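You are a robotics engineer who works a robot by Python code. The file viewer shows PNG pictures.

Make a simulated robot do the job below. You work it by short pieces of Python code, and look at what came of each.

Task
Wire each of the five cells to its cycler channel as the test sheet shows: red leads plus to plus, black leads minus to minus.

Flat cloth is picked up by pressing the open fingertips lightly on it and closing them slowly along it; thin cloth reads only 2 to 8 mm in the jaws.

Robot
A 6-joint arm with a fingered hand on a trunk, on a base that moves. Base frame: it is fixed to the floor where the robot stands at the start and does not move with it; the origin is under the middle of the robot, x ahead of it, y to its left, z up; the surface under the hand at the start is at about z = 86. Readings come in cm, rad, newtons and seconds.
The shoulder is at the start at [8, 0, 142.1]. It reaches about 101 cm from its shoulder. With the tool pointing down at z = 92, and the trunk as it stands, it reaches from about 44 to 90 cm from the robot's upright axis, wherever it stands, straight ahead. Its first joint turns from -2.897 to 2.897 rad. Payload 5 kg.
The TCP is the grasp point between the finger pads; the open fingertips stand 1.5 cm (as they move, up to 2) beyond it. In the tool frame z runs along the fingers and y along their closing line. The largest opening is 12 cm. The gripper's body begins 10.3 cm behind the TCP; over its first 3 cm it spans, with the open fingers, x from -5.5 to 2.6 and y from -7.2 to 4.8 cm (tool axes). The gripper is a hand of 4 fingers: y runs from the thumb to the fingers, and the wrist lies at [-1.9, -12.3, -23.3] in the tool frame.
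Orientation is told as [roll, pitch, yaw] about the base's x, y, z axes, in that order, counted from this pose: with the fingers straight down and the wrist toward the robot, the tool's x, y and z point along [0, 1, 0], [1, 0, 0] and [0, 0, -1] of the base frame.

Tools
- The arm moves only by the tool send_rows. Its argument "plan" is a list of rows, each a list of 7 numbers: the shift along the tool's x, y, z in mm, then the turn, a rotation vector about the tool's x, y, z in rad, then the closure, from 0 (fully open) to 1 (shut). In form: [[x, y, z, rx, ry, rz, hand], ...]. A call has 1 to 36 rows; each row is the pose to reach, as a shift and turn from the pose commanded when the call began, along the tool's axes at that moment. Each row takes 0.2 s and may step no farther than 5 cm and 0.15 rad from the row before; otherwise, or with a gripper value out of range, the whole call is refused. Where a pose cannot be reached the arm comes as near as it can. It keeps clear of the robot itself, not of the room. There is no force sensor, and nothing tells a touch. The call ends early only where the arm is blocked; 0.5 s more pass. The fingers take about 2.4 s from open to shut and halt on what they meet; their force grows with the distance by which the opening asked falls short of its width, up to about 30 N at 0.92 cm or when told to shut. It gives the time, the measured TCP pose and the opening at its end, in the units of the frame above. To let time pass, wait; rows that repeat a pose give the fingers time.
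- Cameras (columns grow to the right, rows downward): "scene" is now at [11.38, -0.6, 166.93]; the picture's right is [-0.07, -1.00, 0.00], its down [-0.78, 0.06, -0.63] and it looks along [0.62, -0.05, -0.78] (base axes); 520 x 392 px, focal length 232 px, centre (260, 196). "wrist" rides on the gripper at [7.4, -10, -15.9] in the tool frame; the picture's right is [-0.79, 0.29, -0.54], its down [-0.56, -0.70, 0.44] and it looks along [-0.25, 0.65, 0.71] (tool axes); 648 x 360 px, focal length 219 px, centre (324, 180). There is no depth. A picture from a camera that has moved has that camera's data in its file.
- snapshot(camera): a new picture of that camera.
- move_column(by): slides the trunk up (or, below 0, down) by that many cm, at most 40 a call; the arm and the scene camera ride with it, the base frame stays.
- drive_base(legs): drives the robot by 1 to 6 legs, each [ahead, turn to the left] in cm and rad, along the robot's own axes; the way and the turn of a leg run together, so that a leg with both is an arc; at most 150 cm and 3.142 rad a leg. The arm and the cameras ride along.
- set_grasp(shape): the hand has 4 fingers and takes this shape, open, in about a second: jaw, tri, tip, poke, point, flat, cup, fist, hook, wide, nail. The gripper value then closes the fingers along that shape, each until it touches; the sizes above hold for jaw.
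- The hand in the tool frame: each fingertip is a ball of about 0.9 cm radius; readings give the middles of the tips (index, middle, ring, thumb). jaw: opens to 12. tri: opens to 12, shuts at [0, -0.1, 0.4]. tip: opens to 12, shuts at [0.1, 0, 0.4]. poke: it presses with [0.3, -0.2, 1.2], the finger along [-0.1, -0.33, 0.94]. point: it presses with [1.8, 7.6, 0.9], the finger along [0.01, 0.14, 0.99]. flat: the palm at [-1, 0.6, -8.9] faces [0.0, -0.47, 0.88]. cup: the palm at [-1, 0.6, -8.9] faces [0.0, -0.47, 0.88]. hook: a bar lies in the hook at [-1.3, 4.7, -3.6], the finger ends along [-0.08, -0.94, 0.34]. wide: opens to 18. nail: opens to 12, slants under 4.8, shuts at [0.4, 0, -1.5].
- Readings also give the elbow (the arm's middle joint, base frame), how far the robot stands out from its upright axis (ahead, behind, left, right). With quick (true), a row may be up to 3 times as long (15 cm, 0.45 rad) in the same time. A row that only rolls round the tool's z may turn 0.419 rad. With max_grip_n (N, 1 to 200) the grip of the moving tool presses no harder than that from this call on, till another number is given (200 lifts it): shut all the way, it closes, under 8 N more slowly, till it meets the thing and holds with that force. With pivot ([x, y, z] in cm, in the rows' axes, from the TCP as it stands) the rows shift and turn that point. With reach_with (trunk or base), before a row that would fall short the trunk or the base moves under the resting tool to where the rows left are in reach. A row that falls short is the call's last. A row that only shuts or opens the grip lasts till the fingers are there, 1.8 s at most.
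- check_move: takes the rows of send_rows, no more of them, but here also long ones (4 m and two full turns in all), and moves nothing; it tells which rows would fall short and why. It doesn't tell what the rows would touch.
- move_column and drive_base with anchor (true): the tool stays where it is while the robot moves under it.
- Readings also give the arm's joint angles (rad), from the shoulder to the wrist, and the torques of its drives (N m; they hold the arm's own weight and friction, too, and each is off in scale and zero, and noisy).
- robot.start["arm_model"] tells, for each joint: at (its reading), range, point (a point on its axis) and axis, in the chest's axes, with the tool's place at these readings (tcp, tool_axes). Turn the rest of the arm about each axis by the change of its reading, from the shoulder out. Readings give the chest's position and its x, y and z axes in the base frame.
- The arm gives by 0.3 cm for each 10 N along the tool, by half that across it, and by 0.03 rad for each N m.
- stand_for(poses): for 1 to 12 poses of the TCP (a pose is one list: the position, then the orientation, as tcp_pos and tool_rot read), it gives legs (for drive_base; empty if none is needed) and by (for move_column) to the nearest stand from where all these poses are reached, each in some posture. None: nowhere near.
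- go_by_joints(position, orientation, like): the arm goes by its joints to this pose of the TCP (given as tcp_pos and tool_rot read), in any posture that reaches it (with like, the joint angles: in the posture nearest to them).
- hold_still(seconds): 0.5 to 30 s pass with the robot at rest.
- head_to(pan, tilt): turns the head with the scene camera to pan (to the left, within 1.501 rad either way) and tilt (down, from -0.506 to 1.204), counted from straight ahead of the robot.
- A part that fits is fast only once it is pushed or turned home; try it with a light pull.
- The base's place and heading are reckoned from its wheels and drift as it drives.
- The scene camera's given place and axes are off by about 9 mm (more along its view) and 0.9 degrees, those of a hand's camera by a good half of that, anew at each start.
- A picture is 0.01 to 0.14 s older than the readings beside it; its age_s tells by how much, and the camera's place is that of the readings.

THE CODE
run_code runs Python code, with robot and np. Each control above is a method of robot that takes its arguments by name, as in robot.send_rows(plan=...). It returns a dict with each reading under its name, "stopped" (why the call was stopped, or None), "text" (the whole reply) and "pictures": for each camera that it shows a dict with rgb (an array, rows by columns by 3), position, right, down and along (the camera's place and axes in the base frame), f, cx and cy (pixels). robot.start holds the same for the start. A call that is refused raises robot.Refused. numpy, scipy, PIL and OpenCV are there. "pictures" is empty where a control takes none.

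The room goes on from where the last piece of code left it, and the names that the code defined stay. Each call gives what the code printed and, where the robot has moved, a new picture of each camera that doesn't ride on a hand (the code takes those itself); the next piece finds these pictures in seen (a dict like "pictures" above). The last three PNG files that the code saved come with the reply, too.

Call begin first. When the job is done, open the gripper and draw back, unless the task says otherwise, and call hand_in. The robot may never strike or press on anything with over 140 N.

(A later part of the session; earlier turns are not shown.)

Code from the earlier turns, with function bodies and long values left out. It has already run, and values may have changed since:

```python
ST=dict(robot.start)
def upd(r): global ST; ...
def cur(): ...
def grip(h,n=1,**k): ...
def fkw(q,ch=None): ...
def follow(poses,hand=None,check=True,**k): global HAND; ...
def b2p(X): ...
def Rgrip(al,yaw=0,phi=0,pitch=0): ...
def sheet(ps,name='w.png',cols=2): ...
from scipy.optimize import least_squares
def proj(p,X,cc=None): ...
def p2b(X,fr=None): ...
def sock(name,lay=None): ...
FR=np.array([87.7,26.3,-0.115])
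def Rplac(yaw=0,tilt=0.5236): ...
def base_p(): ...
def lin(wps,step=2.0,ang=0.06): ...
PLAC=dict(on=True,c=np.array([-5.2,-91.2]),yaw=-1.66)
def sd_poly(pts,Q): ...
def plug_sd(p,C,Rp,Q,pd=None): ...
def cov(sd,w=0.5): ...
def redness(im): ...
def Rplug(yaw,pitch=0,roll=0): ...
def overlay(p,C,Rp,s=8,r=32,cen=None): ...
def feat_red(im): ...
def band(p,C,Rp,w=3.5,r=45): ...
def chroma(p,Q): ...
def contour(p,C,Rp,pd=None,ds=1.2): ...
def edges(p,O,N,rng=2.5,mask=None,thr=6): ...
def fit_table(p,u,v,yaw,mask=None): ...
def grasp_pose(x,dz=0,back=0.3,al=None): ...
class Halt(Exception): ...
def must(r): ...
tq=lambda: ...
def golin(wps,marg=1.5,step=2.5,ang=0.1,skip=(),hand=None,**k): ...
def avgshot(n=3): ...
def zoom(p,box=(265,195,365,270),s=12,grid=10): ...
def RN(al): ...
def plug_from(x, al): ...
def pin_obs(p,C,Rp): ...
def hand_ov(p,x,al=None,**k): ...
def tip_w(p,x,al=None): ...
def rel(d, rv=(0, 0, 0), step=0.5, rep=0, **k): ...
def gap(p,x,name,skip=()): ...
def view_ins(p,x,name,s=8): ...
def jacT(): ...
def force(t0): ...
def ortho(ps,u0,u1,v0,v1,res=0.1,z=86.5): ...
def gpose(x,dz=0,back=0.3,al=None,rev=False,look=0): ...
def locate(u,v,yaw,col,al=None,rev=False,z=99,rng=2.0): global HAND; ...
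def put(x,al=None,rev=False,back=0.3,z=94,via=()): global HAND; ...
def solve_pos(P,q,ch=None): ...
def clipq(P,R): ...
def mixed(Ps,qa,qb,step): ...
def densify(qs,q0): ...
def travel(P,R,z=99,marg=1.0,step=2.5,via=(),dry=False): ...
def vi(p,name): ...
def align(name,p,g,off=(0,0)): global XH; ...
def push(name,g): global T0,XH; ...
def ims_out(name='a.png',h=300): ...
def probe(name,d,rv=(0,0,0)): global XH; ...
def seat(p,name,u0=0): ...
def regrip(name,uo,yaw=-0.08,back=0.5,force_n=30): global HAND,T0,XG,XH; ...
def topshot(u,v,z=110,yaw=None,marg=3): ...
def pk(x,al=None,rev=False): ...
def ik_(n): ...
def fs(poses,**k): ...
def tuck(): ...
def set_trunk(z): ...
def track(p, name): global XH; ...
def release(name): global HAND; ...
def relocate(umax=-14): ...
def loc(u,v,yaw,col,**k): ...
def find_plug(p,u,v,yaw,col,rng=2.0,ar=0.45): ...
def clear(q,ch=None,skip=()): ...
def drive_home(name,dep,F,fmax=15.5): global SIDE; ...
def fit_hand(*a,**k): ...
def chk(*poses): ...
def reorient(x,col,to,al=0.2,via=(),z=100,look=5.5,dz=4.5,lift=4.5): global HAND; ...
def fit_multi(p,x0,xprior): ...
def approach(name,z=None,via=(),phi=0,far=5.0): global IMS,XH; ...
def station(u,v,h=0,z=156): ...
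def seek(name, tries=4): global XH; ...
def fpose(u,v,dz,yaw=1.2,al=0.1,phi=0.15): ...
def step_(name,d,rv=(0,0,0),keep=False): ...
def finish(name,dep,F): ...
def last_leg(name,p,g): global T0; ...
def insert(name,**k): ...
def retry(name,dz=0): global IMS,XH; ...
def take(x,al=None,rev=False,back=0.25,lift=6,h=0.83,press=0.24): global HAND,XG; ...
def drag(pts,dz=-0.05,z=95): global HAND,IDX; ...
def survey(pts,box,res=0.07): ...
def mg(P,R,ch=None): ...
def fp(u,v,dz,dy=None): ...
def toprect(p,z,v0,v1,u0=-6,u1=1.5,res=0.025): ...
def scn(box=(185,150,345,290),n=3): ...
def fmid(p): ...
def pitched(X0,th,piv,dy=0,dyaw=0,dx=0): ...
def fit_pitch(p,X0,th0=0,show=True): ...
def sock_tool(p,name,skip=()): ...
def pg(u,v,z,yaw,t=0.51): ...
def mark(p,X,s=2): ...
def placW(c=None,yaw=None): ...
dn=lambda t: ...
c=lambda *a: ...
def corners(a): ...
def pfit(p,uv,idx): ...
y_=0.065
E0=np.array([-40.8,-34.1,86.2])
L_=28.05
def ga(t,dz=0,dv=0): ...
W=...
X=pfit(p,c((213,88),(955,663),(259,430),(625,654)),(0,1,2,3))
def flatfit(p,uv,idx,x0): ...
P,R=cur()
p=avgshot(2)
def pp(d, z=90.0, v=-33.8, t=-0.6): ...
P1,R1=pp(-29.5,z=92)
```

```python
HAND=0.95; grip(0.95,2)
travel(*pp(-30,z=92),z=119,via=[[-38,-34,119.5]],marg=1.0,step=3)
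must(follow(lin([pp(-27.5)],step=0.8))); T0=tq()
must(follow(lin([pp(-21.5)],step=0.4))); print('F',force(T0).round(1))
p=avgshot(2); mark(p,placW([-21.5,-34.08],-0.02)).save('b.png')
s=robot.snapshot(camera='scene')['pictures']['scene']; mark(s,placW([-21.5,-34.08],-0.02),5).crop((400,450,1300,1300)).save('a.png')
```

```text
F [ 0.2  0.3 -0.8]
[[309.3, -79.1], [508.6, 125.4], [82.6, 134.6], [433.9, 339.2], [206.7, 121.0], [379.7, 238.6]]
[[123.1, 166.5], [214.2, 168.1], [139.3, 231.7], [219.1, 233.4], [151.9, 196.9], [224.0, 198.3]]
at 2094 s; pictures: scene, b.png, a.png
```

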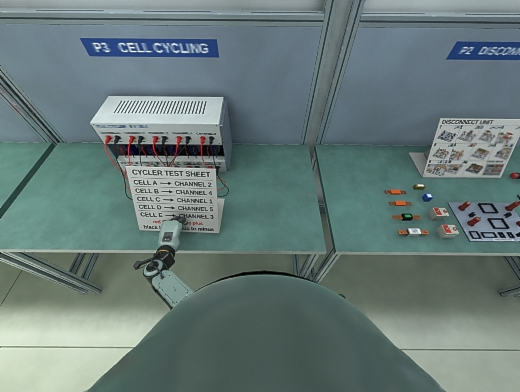

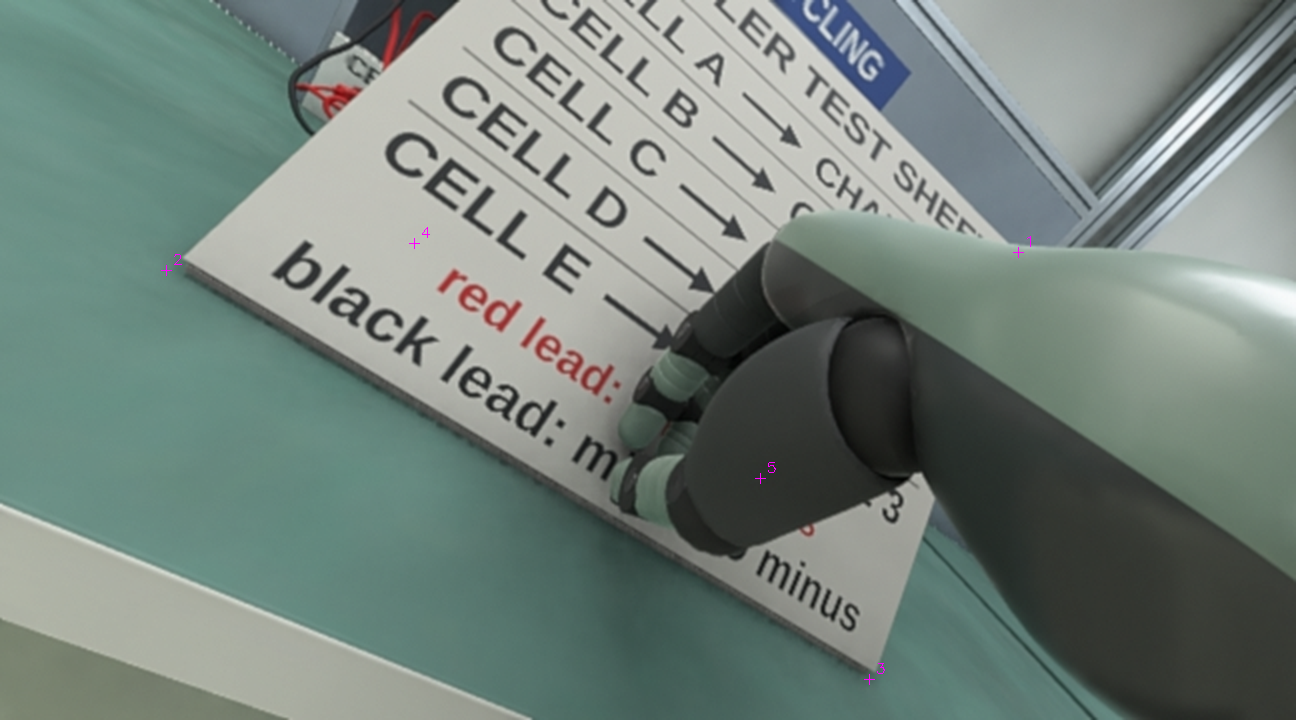

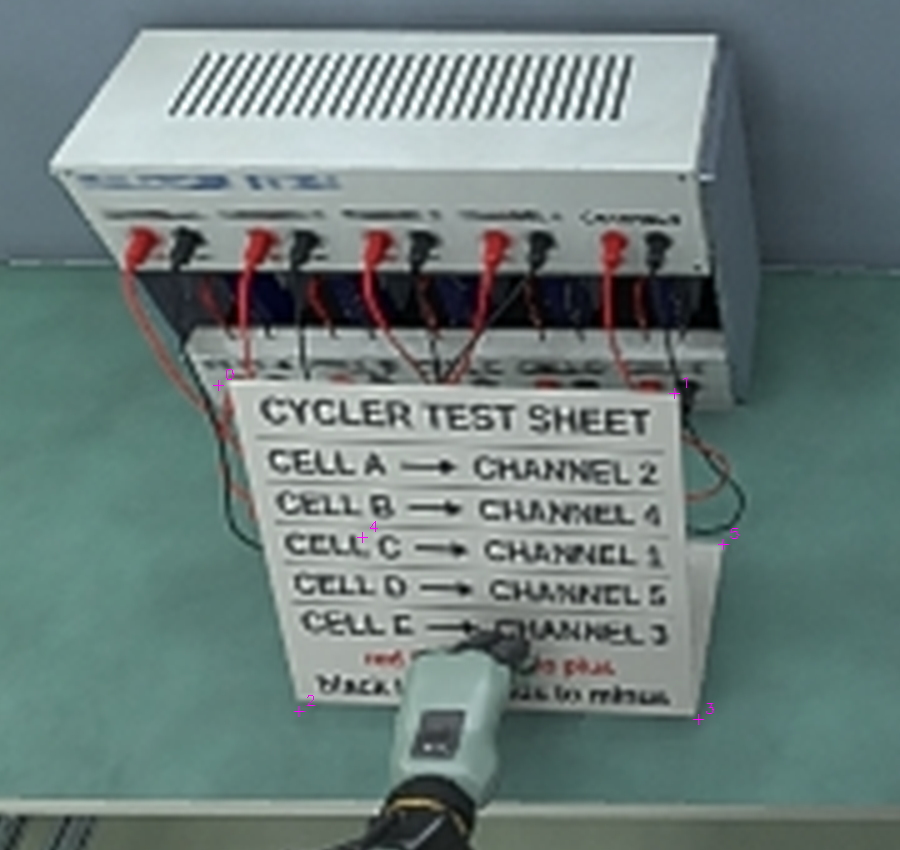

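```python
must(follow(lin([pp(-22.5),pp(-22.5,v=-36)],step=0.8))); T0=tq()
must(follow(lin([pp(-17.6,v=-36)],step=0.4))); print('F',force(T0).round(1))
must(follow(lin([pp(-24,v=-36),pp(-30,z=100,v=-36)],step=2)))
PLAC.update(c=np.array([-17.4,-34.2]),yaw=0)
p=avgshot(2); mark(p,placW()).save('b.png')
s=robot.snapshot(camera='scene')['pictures']['scene']; mark(s,placW(),5).crop((400,450,1300,1300)).save('a.png')
```

```text
F [ 5.6  1.5 -2. ]
[[256.2, 14.4], [425.6, 158.3], [91.6, 193.1], [350.3, 324.3], [185.8, 154.6], [334.6, 245.4]]
[[126.6, 159.6], [215.8, 159.9], [142.6, 224.3], [221.0, 224.6], [154.0, 190.9], [224.9, 191.1]]
at 2101 s; pictures: scene, b.png, a.png
```

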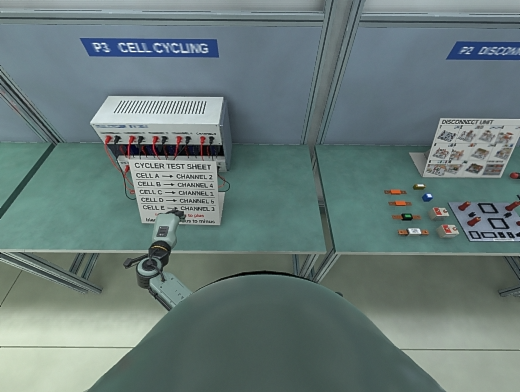

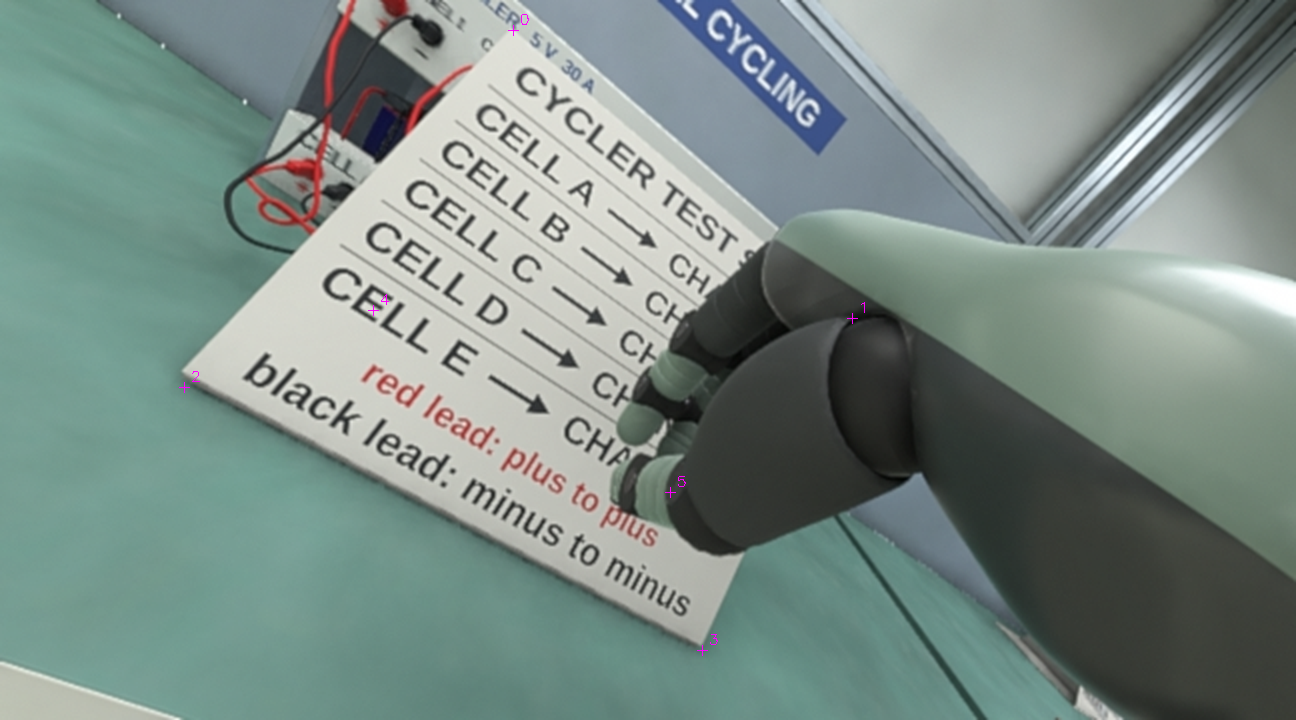

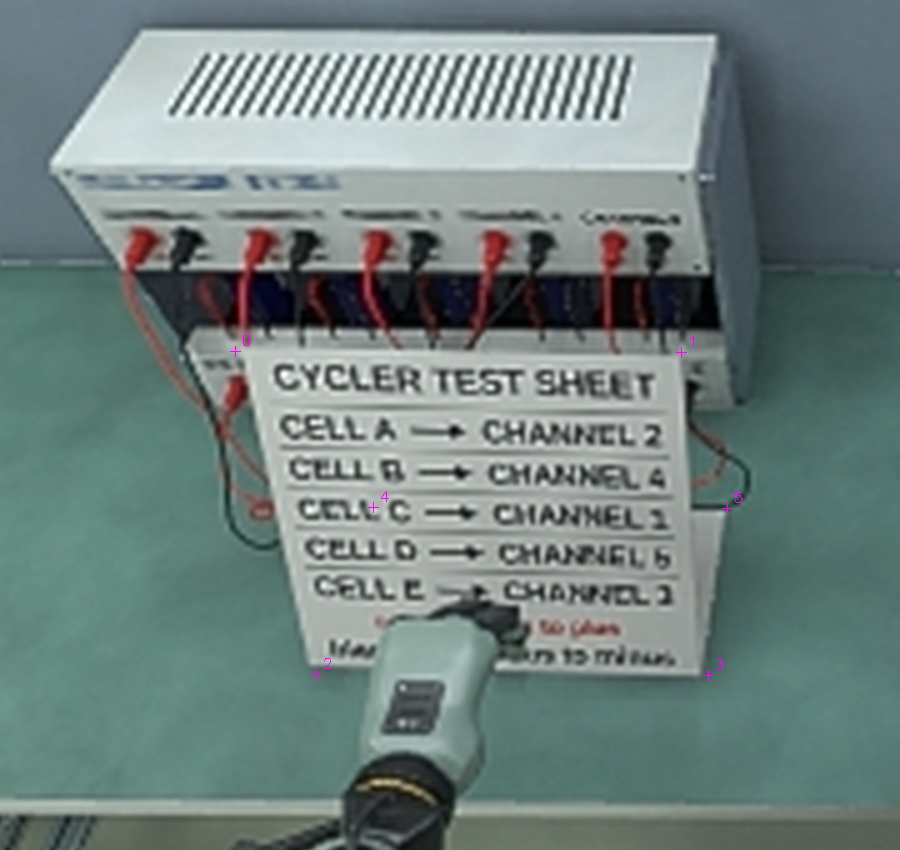

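```python
CH2=[]
for v in (-48,-34,-20):
    for (al,z) in ((0.58,121),(0.58,119.5)):
        try:
            travel(p2b([-12,v,z]),Rgrip(al,0.25),z=120,marg=2.5,step=3); CH2.append(avgshot(3)); print(v,z,b2p(CH2[-1]['position'])); break
        except Halt as e: print(v,z,e)
for q,n in zip(CH2,'abc'): mark(q,placW()).save(n+'.png')
```

```text
-48 121 [-16.97 -38.83 138.39]
-34 121 [-17.12 -24.91 138.71]
-20 121 out of reach
-20 119.5 out of reach
[[-313.3, 1874.1], [381.8, 258.2], [333.0, 845.0], [430.8, 362.7], [186.0, 601.4], [337.1, 301.6]]
[[236.5, 576.5], [410.1, 182.9], [383.1, 559.0], [440.3, 290.3], [263.8, 436.8], [360.6, 247.7]]
at 2111 s; pictures: scene, a.png, b.png
```

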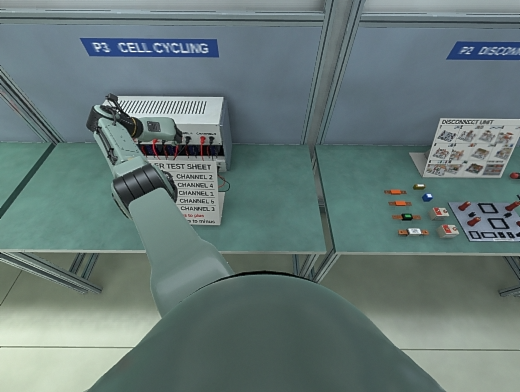

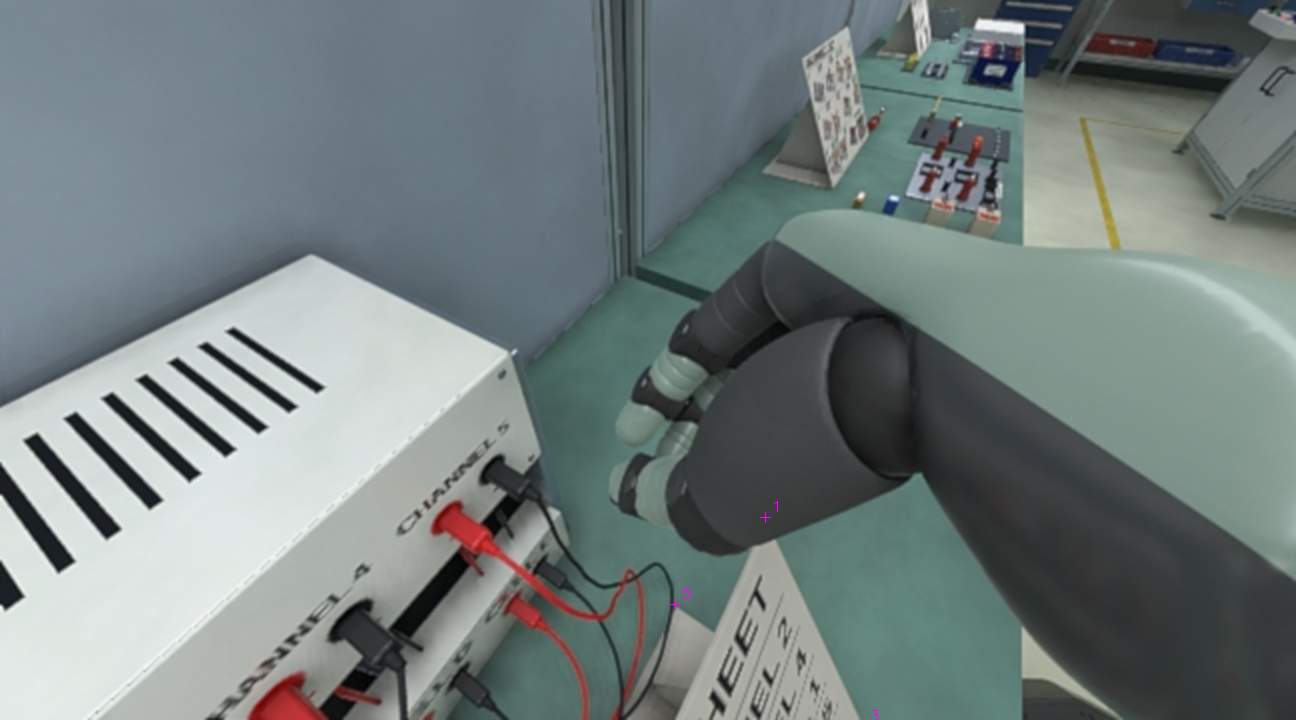

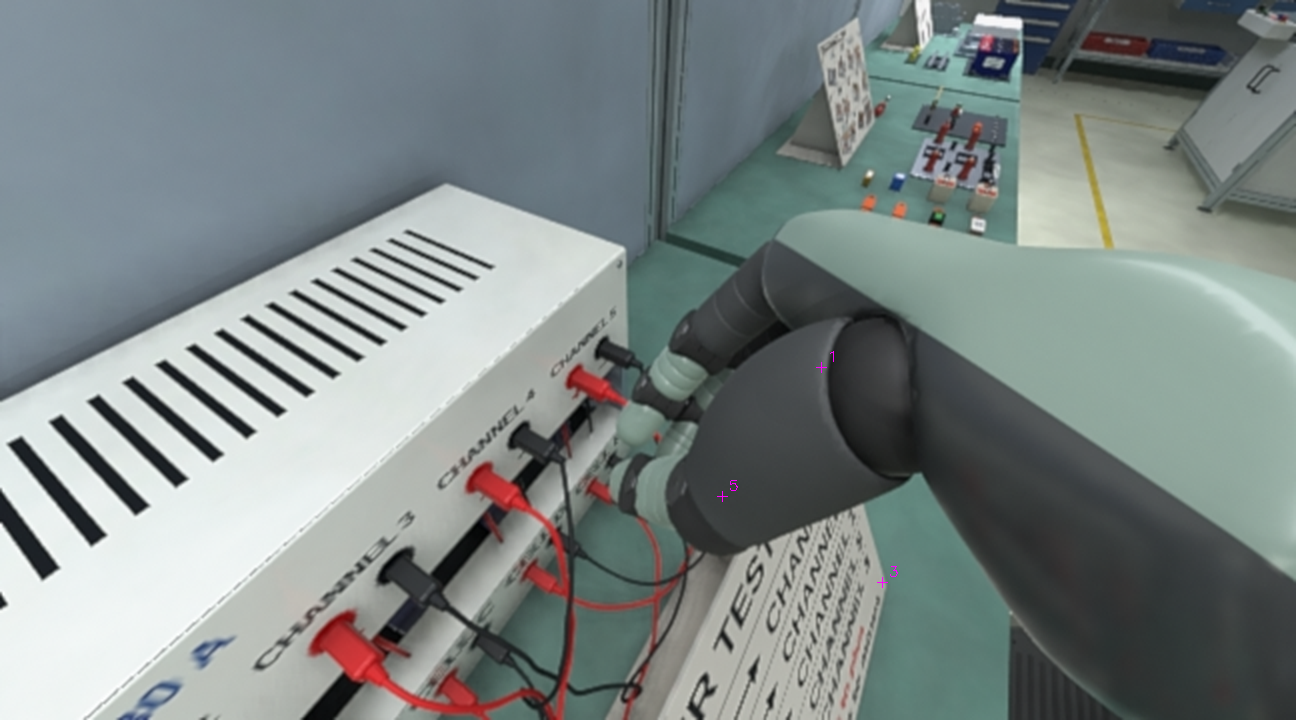

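```python
travel(p2b([-36,-44,122]),Rgrip(0.58,0.6),z=122,marg=2.5,step=3.5)
qn=np.array([0.0,0.35,0,2.15,0,-1.5,0.6]); print(b2p(fkw(qn)[0]))
tuck(); print(b2p(cur()[0]), b2p(p2b([0,0,0])*0))
r=upd(robot.drive_base(legs=[[0,1.5708],[48,0],[0,-1.5708]])); print(r['stopped'],base_p())
```

```text
[-24.87 -66.07 127.9 ]
[-24.87 -66.14 127.73] [-82.92 -34.4    0.  ]
None [-94.71 -22.45  -0.02]
at 2129 s; pictures: scene
```

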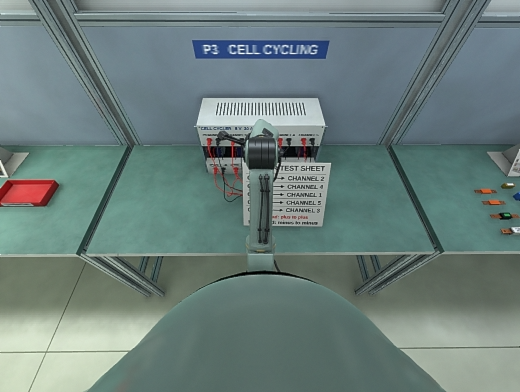

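```python
CH3=[]
for (P_,R_) in (([-16,-3,119],Rgrip(0.5,0.1)),([-13,-22,121],Rgrip(0.5,0.2)),([-13,-36,121],Rgrip(0.5,0.1)),([-13,-50,121],Rgrip(0.5,0.0))):
    try: travel(p2b(P_),R_,z=122,marg=2.5,step=3); CH3.append(avgshot(3)); print(P_,b2p(CH3[-1]['position']))
    except Halt as e: print(P_,e)
mark(CH3[0],placW()).save('c.png')
sheet([toprect(q,110.29,v0,v0+28,res=0.025) for q,v0 in zip(CH3,(-24,-37,-50,-52))],'a.png',1)
sheet([toprect(q,90.79,v0,v0+28,res=0.025) for q,v0 in zip(CH3,(-24,-37,-50,-52))],'b.png',1)
```

```text
[-16, -3, 119] [-18.14   6.8  136.72]
[-13, -22, 121] [-16.1  -12.41 138.65]
[-13, -36, 121] [-14.98 -26.29 138.77]
[-13, -50, 121] [-14.31 -39.88 138.57]
[[362.7, 178.5], [400.6, 82.0], [401.2, 280.9], [417.8, 174.3], [321.3, 246.8], [361.5, 156.0]]
at 2141 s; pictures: scene, c.png, a.png, b.png
```

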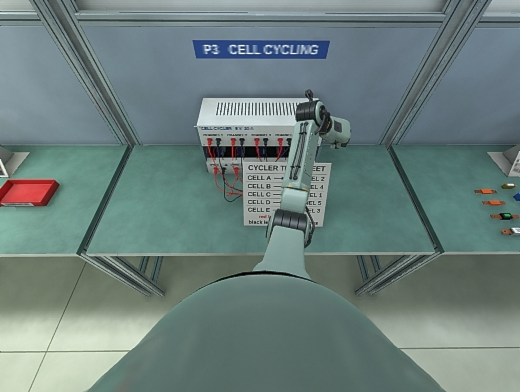

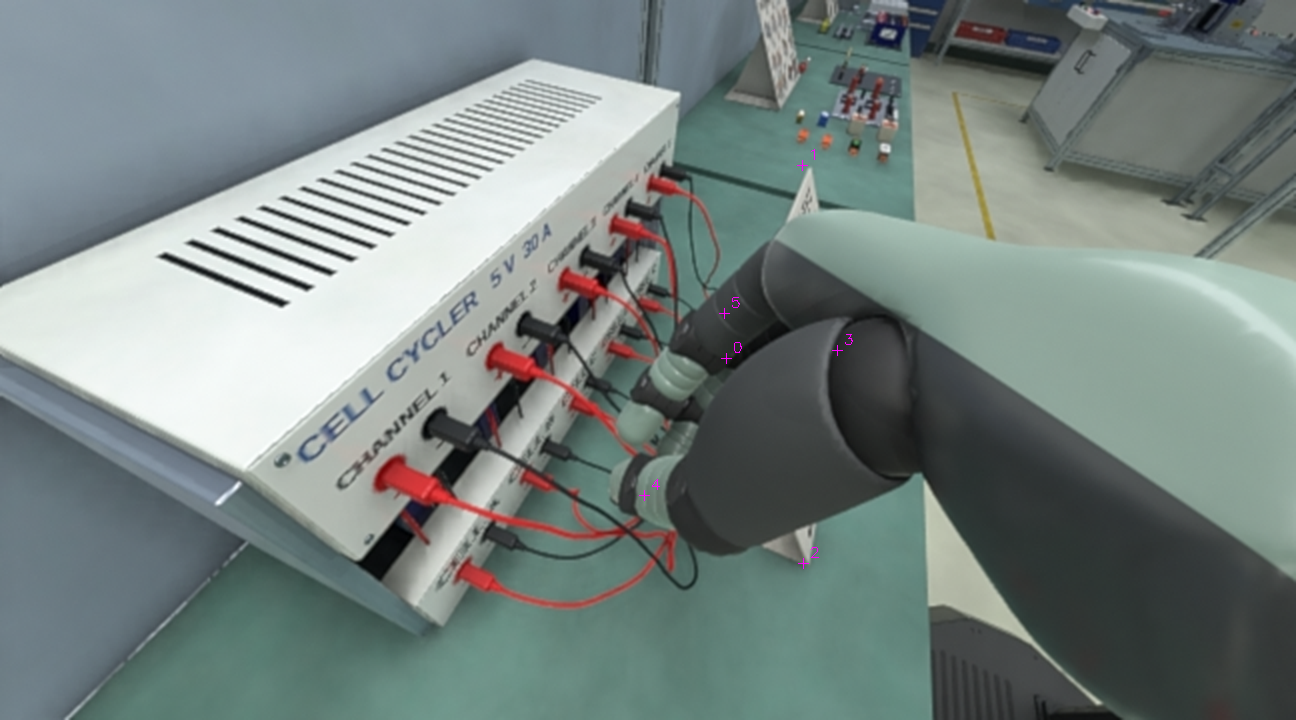

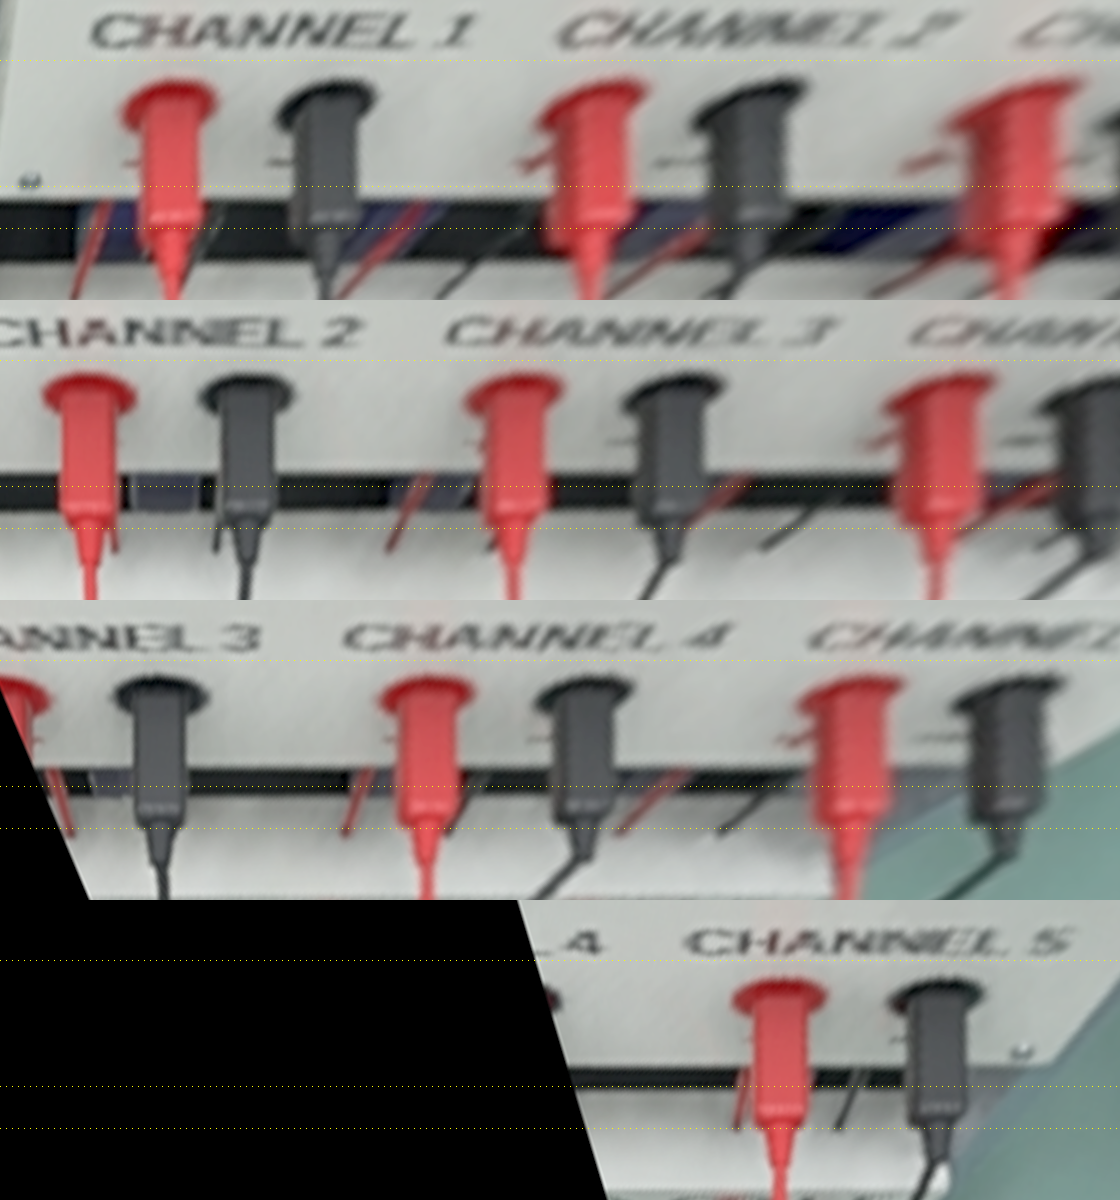

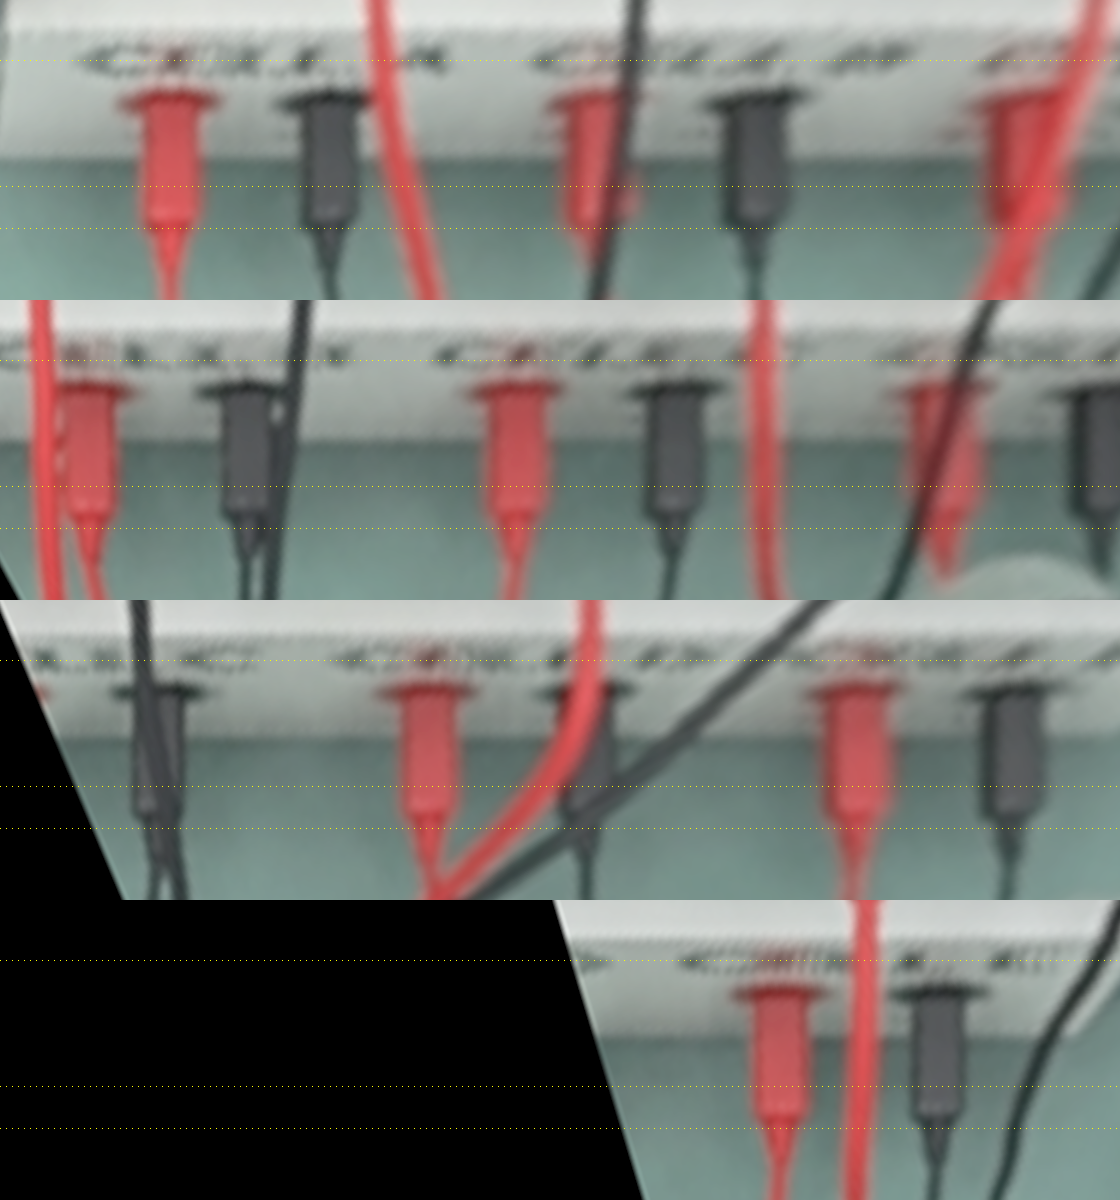

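```python
travel(p2b([-36,-58,122]),Rgrip(0.58,0.6),z=122,marg=2.5,step=3.5)
FR[:2]=p2b([-0.65,-0.25,0])[:2]
s0=robot.start['pictures']['scene']; s=robot.snapshot(camera='scene')['pictures']['scene']
so={'1+':(360,283),'1-':(380,284),'2+':(414,283),'3+':(469,285),'4+':(523,286),'5+':(578,287),'5-':(599,288),'A+':(382,351),'A-':(400,352)}
FRk=FR.copy()
f=least_squares(lambda x:(proj(s0,p2b(np.array([sock(n) for n in so]),x))-np.array(c(*so.values()))).ravel(),FR); print('FR at start',f.x,FR,np.abs(f.fun).max())
FR=f.x.copy(); x0=flatfit(s0,c((426,333),(638,337),(431,481),(620,489)),(0,1,2,3),[-16,-34,0]); FR=FRk
mark(s,np.r_[placW(),p2b(np.array([sock(n) for n in ('1+','5-','A+')]))],6).crop((1100,550,2150,1450)).save('a.png')
```

```text
FR at start [87.16 25.58 -0.11] [84.53 28.09 -0.07] 0.8716752953023388
flat [-16.02 -33.96  -0.01] 2.2
[[241.9, 160.9], [331.5, 160.1], [244.5, 225.7], [323.1, 224.9], [245.5, 192.0], [316.6, 191.3], [208.0, 138.3], [311.5, 137.5], [214.8, 167.5]]
at 2145 s; pictures: scene, a.png
```

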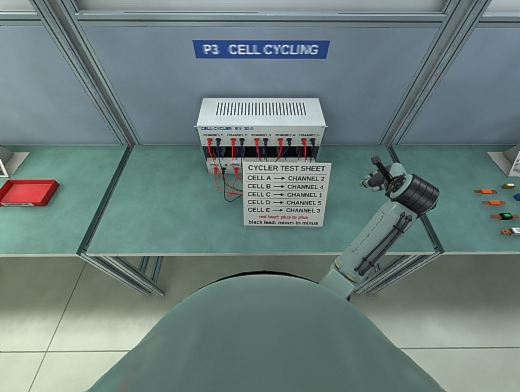

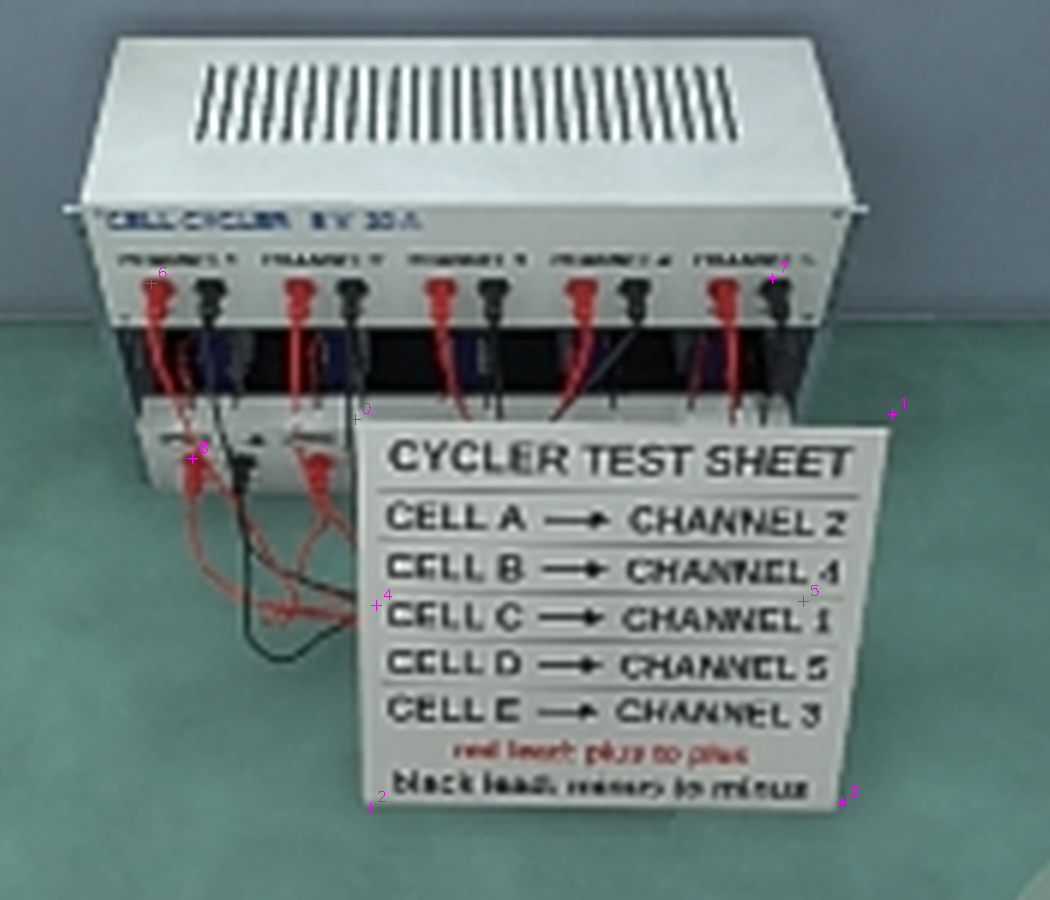

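```python
HAND=0.0; grip(0.0,2); upd(robot.hold_still(seconds=3)); print(ST['finger_gap'],b2p(cur()[0]))
s=robot.snapshot(camera='scene')['pictures']['scene']
cs=[(355,420),(888,428),(362,803),(838,808)]
flatfit(s,[((x+1100)/6-0.5,(y+550)/6-0.5) for x,y in cs],(0,1,2,3),[-17,-34,0])
scn((180,90,360,240))
```

```text
11.73 [-35.29 -57.83 122.21]
flat [-17.76 -34.06  -0.03] 0.9
at 2151 s; pictures: scene, a.png
```

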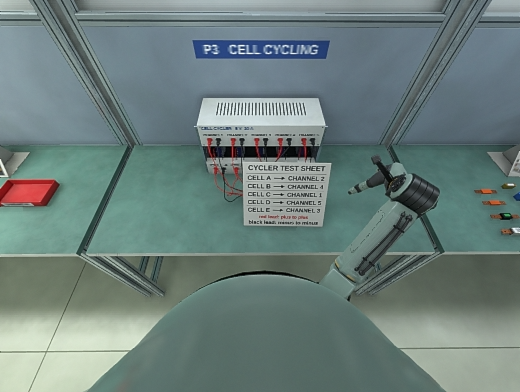

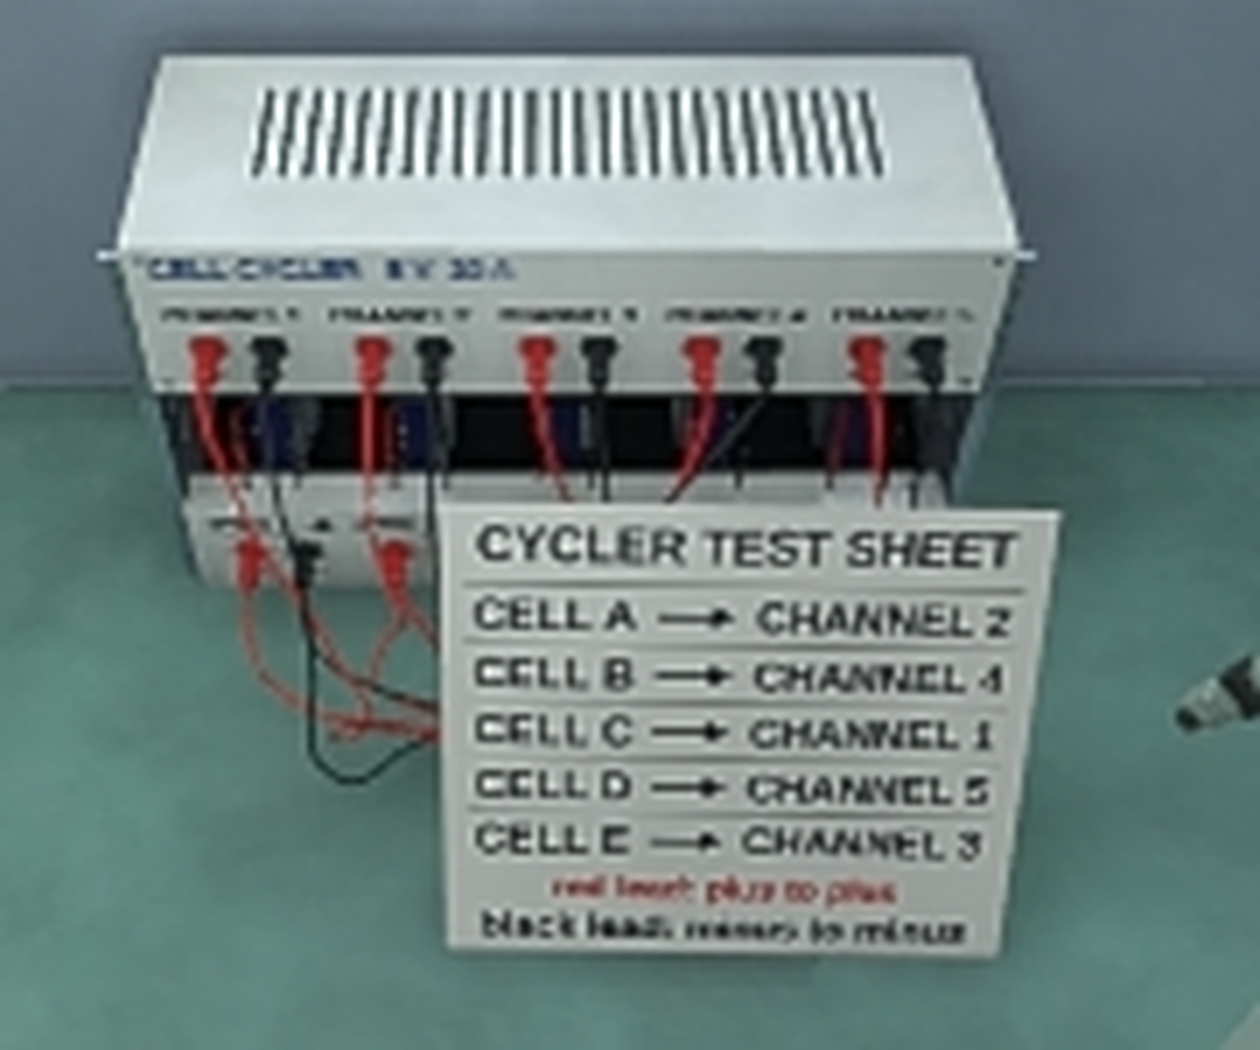

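Request:
hand_in()

```text
Handed in.
```

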